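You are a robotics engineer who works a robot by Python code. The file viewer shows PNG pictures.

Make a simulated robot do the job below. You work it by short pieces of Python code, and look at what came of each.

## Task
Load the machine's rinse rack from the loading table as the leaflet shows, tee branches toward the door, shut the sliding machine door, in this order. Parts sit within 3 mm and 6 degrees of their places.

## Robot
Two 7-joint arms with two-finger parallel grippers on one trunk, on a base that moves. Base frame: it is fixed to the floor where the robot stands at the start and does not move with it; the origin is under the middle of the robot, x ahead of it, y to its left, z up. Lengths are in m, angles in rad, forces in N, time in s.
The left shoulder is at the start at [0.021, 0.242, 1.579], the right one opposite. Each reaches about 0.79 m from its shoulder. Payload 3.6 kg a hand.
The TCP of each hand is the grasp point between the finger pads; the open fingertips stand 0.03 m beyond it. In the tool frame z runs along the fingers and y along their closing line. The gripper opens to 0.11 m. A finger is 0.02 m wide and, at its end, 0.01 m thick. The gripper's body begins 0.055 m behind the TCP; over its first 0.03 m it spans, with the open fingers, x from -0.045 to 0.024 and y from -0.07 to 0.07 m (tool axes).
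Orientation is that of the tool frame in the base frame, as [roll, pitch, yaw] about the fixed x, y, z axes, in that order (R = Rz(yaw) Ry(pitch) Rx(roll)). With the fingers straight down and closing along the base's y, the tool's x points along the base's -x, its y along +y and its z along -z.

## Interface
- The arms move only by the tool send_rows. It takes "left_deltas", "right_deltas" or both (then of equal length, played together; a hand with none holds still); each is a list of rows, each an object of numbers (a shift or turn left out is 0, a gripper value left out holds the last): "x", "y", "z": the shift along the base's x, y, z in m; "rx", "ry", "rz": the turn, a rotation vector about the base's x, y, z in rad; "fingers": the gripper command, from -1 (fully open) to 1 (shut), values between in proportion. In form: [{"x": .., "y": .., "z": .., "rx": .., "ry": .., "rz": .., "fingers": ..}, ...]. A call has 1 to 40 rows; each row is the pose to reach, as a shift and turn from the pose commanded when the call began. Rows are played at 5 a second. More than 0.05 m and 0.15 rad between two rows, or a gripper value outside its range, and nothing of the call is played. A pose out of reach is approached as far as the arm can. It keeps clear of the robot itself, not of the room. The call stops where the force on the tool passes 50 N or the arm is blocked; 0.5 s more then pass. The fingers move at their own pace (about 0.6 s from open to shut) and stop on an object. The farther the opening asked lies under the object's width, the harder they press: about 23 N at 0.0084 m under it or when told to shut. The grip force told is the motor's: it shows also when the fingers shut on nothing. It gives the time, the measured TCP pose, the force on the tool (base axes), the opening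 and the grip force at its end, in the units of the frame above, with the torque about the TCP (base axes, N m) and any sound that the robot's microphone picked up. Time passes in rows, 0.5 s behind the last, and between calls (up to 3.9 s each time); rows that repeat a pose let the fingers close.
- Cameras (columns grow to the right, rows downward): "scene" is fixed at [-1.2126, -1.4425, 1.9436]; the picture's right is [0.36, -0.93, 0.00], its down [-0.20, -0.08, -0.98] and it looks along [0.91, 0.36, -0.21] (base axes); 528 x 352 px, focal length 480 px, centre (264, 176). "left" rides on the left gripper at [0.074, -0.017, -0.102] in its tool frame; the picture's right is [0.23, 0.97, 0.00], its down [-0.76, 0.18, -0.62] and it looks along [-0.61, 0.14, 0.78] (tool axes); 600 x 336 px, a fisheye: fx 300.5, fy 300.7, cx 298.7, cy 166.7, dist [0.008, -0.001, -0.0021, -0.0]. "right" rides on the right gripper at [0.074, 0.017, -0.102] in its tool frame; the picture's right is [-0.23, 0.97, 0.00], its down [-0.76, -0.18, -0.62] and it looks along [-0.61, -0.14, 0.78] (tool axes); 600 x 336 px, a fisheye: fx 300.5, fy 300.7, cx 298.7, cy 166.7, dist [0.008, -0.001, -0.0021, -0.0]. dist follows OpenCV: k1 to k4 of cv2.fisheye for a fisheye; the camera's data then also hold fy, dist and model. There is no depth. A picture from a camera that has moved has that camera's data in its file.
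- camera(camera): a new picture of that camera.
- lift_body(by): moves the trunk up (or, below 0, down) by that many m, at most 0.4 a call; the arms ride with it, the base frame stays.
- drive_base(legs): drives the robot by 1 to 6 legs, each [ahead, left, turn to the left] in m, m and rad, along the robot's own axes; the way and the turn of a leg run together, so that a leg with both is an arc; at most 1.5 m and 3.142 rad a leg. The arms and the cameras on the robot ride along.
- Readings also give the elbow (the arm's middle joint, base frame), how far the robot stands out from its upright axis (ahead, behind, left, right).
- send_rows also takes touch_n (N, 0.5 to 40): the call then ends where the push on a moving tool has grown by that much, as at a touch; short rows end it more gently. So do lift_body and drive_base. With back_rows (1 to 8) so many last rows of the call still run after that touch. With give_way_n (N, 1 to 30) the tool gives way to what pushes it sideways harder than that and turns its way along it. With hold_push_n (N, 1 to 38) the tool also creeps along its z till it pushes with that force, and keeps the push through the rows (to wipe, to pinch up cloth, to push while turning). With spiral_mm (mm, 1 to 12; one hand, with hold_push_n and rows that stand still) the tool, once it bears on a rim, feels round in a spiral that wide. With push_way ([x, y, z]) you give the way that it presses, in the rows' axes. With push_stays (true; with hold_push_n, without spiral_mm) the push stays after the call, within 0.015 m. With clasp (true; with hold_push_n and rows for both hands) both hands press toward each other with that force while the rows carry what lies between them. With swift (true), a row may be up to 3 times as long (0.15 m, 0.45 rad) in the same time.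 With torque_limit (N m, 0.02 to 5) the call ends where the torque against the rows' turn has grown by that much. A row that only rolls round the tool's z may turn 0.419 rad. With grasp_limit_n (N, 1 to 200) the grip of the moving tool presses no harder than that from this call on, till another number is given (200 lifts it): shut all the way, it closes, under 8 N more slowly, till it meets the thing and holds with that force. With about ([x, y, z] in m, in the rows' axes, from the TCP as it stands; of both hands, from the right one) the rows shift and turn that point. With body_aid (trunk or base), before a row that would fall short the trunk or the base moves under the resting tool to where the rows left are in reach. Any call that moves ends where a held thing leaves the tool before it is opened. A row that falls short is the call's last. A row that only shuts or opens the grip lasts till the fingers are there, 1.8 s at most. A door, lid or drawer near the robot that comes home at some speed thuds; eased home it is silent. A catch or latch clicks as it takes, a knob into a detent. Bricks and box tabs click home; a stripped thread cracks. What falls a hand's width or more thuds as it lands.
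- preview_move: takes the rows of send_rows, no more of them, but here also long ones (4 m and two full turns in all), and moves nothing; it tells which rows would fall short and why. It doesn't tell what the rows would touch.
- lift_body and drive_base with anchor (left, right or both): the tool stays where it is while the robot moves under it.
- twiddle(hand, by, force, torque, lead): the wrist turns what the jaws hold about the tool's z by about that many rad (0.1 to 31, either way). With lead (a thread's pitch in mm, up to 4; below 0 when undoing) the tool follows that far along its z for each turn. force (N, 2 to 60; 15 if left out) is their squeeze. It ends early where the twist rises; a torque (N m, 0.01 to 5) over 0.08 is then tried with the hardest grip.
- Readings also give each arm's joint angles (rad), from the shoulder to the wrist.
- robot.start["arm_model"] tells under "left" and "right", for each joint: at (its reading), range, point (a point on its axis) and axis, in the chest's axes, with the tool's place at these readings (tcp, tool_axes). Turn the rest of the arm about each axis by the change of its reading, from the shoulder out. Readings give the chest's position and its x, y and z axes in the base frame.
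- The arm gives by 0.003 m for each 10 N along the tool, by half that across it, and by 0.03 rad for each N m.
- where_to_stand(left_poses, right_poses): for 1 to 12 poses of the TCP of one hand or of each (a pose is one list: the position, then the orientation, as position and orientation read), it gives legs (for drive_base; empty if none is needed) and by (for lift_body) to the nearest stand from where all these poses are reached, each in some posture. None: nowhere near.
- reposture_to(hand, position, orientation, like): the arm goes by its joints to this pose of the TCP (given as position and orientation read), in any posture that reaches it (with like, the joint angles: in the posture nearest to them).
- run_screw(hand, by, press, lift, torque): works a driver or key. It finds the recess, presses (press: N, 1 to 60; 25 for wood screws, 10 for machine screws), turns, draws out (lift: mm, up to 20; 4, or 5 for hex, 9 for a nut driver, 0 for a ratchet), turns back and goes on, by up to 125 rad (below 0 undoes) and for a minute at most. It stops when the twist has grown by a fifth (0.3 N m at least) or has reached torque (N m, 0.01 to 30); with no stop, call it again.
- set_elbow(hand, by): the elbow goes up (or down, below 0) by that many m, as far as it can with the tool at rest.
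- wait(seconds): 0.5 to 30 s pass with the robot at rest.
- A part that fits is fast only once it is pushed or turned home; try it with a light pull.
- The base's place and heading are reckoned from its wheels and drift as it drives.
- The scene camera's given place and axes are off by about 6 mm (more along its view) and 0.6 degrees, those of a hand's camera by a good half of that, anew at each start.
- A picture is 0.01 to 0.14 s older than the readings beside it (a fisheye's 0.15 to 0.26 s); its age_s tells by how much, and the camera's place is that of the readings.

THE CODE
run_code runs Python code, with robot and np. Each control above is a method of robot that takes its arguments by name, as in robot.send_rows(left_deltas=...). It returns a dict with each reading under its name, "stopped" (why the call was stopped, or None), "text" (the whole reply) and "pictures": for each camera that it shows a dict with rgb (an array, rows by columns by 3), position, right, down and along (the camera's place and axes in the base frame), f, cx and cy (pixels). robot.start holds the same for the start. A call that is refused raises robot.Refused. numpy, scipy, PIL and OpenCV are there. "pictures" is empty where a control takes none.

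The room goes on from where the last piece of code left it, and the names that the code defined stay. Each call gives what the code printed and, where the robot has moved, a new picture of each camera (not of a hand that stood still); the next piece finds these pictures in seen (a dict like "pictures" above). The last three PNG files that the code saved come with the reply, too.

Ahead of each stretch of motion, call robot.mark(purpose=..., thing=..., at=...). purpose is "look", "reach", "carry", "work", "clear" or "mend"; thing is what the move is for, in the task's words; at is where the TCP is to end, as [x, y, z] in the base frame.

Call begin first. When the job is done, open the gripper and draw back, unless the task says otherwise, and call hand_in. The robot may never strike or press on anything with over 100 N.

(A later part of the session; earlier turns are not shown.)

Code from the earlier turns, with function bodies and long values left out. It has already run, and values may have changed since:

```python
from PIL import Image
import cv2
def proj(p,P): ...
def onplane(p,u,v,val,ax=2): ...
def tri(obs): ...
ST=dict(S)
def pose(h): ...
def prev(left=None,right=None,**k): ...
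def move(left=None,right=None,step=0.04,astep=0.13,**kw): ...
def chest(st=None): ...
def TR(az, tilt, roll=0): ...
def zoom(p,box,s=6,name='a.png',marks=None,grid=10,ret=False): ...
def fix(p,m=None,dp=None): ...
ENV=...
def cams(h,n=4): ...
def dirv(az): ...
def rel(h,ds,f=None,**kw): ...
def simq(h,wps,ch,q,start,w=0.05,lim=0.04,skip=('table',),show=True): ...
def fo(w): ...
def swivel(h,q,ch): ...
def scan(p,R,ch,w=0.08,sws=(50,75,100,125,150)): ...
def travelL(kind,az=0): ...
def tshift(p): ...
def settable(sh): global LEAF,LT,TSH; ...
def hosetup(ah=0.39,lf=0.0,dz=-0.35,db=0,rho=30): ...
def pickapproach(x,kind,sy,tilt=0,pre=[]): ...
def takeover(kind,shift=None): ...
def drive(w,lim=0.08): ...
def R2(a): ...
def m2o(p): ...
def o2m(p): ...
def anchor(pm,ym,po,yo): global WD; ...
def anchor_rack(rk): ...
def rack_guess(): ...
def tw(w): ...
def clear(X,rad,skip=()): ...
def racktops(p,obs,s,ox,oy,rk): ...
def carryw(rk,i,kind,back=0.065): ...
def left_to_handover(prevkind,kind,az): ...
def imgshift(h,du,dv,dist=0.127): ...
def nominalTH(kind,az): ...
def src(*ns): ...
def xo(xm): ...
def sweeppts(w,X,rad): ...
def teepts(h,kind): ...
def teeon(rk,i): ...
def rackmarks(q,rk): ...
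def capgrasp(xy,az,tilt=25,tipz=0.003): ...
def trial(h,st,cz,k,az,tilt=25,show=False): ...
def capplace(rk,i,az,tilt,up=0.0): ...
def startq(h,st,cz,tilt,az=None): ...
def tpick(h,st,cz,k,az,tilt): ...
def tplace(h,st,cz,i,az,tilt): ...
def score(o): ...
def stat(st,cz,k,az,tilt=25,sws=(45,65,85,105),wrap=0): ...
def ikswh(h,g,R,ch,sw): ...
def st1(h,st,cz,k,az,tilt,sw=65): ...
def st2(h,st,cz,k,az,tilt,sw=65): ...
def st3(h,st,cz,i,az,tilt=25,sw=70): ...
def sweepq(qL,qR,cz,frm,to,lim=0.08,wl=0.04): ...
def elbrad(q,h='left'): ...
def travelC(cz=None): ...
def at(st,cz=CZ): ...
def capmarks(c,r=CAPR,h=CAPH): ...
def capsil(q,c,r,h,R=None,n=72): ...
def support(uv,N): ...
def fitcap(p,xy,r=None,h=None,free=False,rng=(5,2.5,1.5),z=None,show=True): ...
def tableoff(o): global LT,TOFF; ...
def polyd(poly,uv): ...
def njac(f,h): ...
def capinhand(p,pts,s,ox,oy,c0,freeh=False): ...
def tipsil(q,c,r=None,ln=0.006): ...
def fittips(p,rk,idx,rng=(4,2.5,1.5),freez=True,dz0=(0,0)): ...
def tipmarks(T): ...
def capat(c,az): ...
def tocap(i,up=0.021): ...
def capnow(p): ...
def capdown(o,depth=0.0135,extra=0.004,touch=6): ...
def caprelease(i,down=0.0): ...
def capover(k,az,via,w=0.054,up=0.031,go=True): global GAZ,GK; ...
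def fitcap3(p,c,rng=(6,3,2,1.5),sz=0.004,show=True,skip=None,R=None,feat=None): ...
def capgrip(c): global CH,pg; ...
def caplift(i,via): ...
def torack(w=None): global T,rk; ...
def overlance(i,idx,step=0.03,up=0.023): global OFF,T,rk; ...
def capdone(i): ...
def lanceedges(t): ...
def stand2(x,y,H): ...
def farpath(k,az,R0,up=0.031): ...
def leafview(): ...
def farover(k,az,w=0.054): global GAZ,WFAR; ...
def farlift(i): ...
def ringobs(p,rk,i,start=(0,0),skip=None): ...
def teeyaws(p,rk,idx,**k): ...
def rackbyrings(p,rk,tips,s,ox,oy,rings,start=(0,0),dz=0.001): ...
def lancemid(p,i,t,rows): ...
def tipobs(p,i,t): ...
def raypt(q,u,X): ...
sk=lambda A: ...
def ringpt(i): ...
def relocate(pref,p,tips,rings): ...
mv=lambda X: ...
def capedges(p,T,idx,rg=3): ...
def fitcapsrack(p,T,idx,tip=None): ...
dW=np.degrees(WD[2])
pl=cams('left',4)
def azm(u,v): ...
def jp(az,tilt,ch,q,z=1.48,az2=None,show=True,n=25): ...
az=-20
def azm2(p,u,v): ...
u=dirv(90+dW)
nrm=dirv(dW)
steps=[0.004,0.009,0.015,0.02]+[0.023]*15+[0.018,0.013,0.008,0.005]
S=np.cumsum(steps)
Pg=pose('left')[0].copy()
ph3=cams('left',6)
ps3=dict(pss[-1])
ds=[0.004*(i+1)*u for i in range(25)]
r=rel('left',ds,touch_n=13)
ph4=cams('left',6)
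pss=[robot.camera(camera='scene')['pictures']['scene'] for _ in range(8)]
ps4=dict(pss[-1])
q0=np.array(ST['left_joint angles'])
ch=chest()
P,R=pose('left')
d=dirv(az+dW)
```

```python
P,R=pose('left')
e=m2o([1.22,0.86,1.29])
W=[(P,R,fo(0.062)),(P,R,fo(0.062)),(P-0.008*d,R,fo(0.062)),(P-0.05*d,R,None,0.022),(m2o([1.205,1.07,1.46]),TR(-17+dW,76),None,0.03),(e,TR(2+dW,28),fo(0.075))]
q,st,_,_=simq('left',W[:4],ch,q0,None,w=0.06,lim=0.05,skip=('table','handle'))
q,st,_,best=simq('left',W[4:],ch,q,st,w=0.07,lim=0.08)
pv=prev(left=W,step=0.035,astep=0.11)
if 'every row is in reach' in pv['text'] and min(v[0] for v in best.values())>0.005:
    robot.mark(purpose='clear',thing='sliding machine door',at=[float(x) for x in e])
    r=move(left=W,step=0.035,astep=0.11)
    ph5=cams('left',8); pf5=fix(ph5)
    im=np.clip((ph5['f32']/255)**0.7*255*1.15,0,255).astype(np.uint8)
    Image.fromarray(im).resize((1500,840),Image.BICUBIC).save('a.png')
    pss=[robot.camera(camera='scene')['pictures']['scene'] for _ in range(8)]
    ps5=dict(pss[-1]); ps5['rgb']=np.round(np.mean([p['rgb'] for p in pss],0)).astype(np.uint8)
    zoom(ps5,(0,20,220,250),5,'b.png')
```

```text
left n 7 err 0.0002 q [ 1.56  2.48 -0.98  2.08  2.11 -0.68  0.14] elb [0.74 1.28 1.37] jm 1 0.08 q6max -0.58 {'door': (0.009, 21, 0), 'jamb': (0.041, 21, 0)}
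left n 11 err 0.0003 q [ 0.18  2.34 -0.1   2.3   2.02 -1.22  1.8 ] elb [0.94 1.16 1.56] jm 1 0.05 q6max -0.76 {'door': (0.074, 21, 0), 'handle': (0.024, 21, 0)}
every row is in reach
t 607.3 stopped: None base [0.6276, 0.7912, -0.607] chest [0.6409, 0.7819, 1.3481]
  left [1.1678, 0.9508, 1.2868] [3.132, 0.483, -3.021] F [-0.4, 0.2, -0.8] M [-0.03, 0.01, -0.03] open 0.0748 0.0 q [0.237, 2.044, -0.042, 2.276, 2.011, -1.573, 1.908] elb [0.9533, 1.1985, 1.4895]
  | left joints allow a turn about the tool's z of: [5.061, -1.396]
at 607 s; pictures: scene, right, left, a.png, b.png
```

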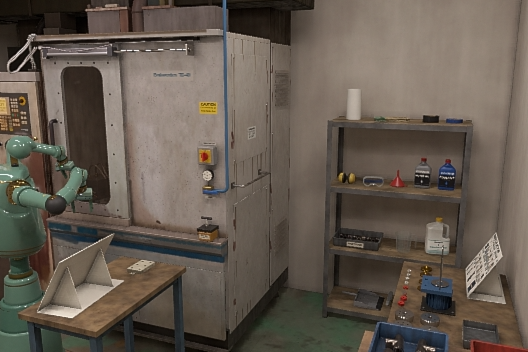

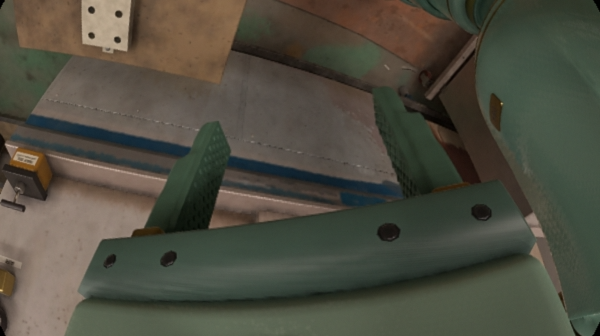

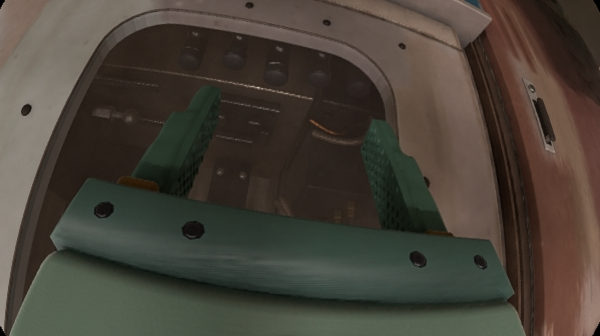

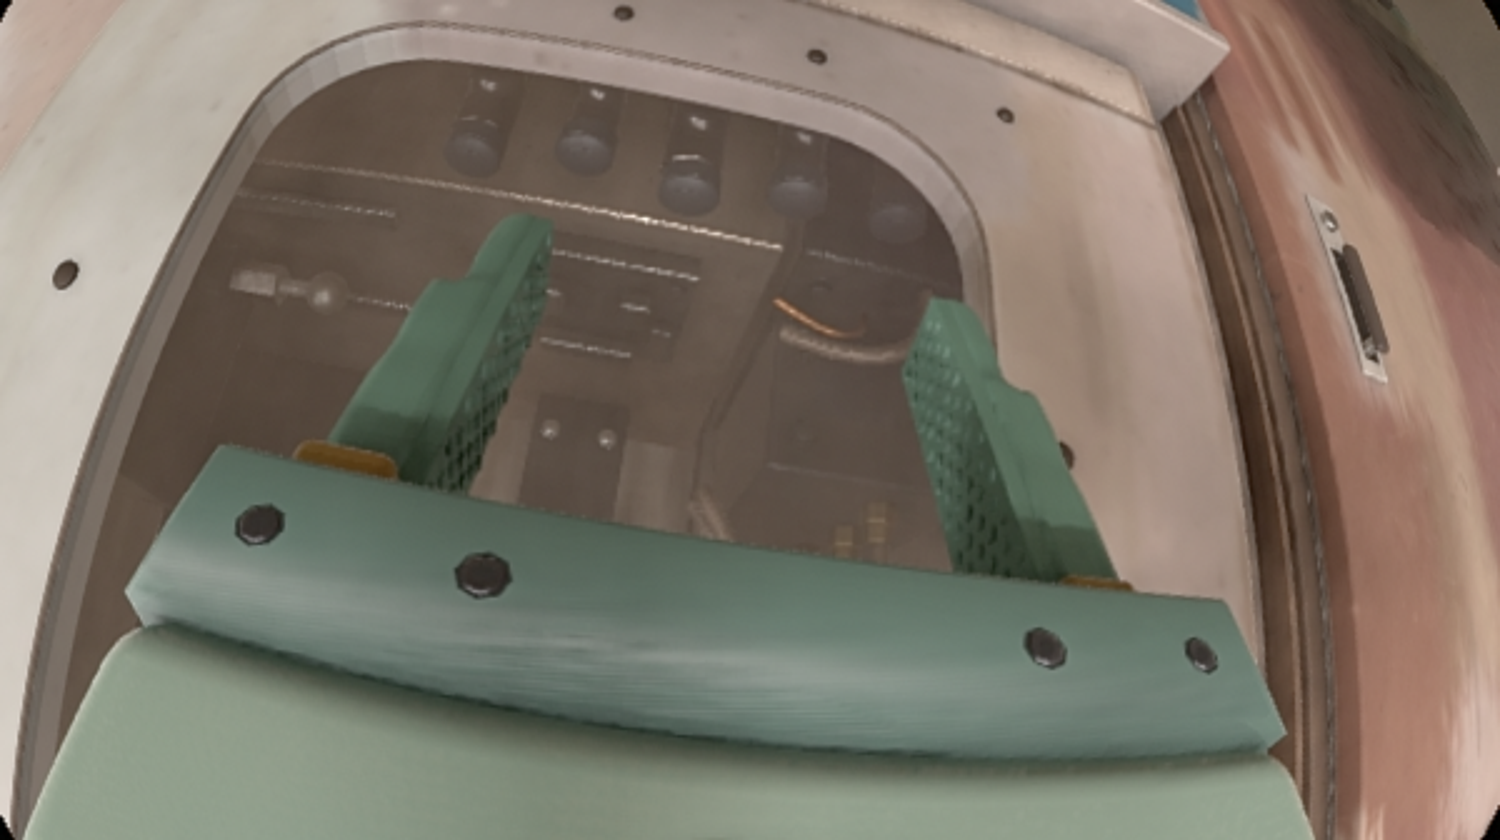

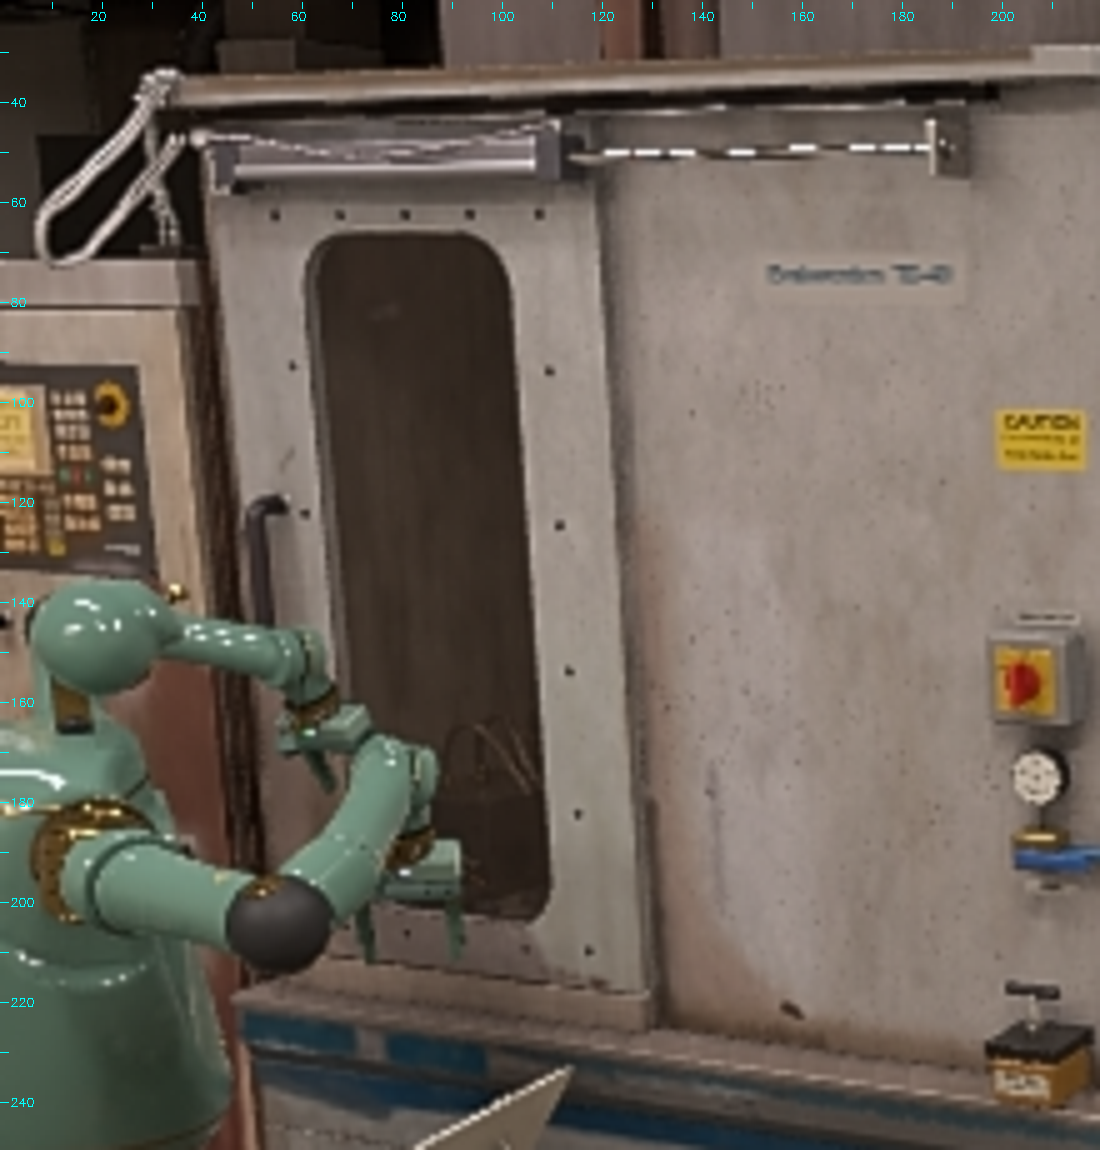

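```python
a=ps4['rgb'][55:115,50:130].mean(2).astype(np.float32); b=ps5['rgb'][55:115,50:130].mean(2).astype(np.float32)
print('door shift px',cv2.phaseCorrelate(a,b))
plf=fix(pl)
before=[(277,160),(399,150),(515,193),(644,191),(757,221),(862,268)]
after=[(474,153),(586,148),(690,190),(798,196),(897,221)]
for (u1,v1),(u2,v2) in zip(before,after):
    X,res=tri([(plf,u1/2-.25,v1/2-.25),(pf5,u2/2.5-.3,v2/2.5-.3)]); print(np.round(o2m(X),3),res)
X6=onplane(plf,862/2,268/2,X[2]+0.006); print('6th',o2m(X6),proj(pf5,X6)*2.5)
Image.fromarray(np.hstack([robot.start['pictures']['scene']['rgb'],ps5['rgb']])).resize((1900,633),Image.BICUBIC).save('a.png')
```

```text
door shift px ((-0.017231674838050992, -0.00606741796118726), 1.0010573435823122)
[1.464 0.731 1.042] [array([-0. , -1.4]), array([-0.,  1.])]
[1.465 0.798 1.021] [array([ 0. , -1.6]), array([-0.1,  1.1])]
[1.46  0.867 1.042] [array([-0.3, -1.4]), array([0.1, 1. ])]
[1.511 0.947 0.979] [array([-0.1, -0.3]), array([0.1, 0.2])]
[1.422 0.984 1.06 ] [array([ 0.4, -0.6]), array([-0.3,  0.4])]
6th [1.4303 1.0494 1.0661] [987.2643 265.2229]
at 607 s; pictures: a.png
```

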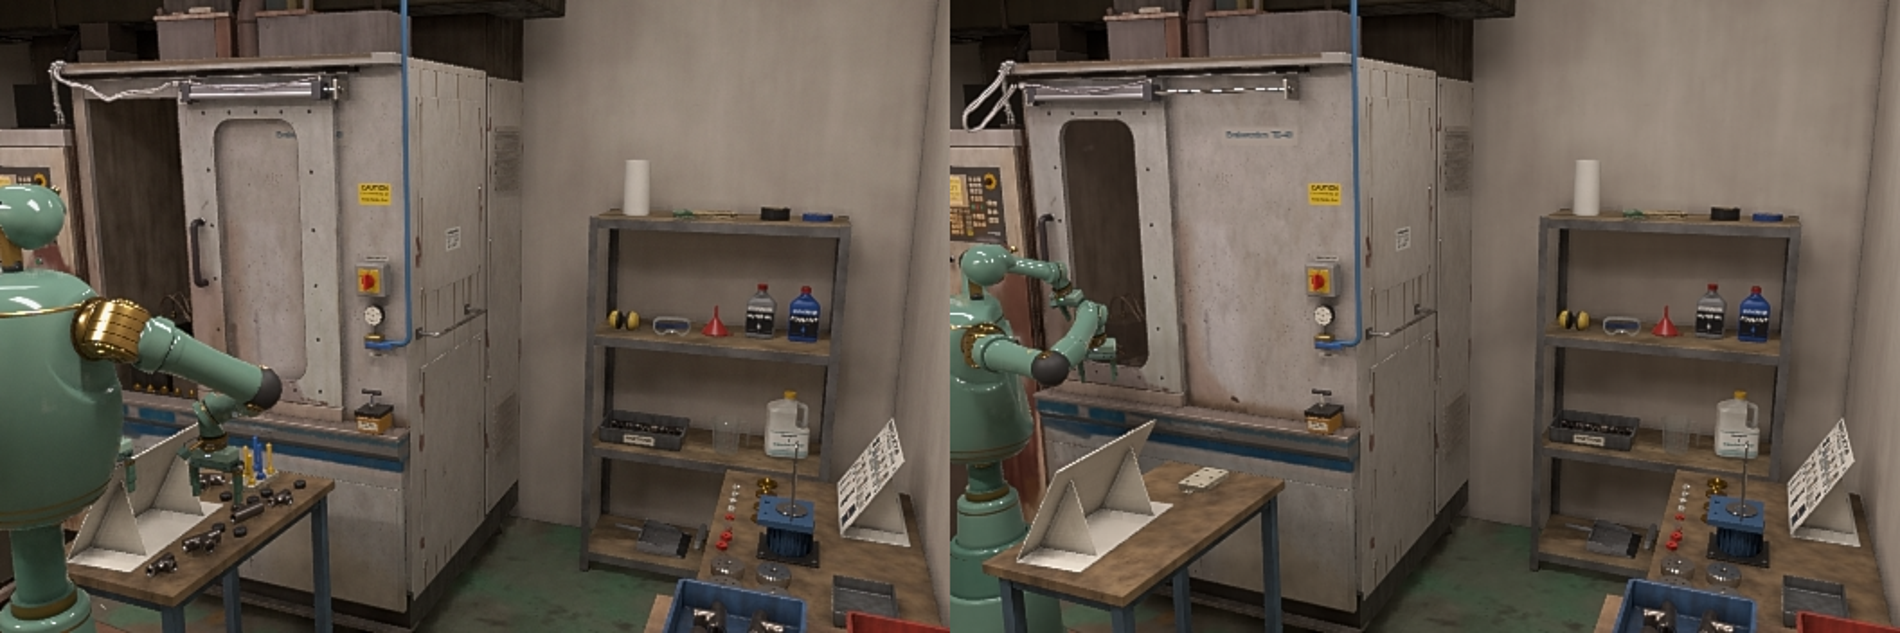

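Request:
hand_in()

```text
Handed in.
```

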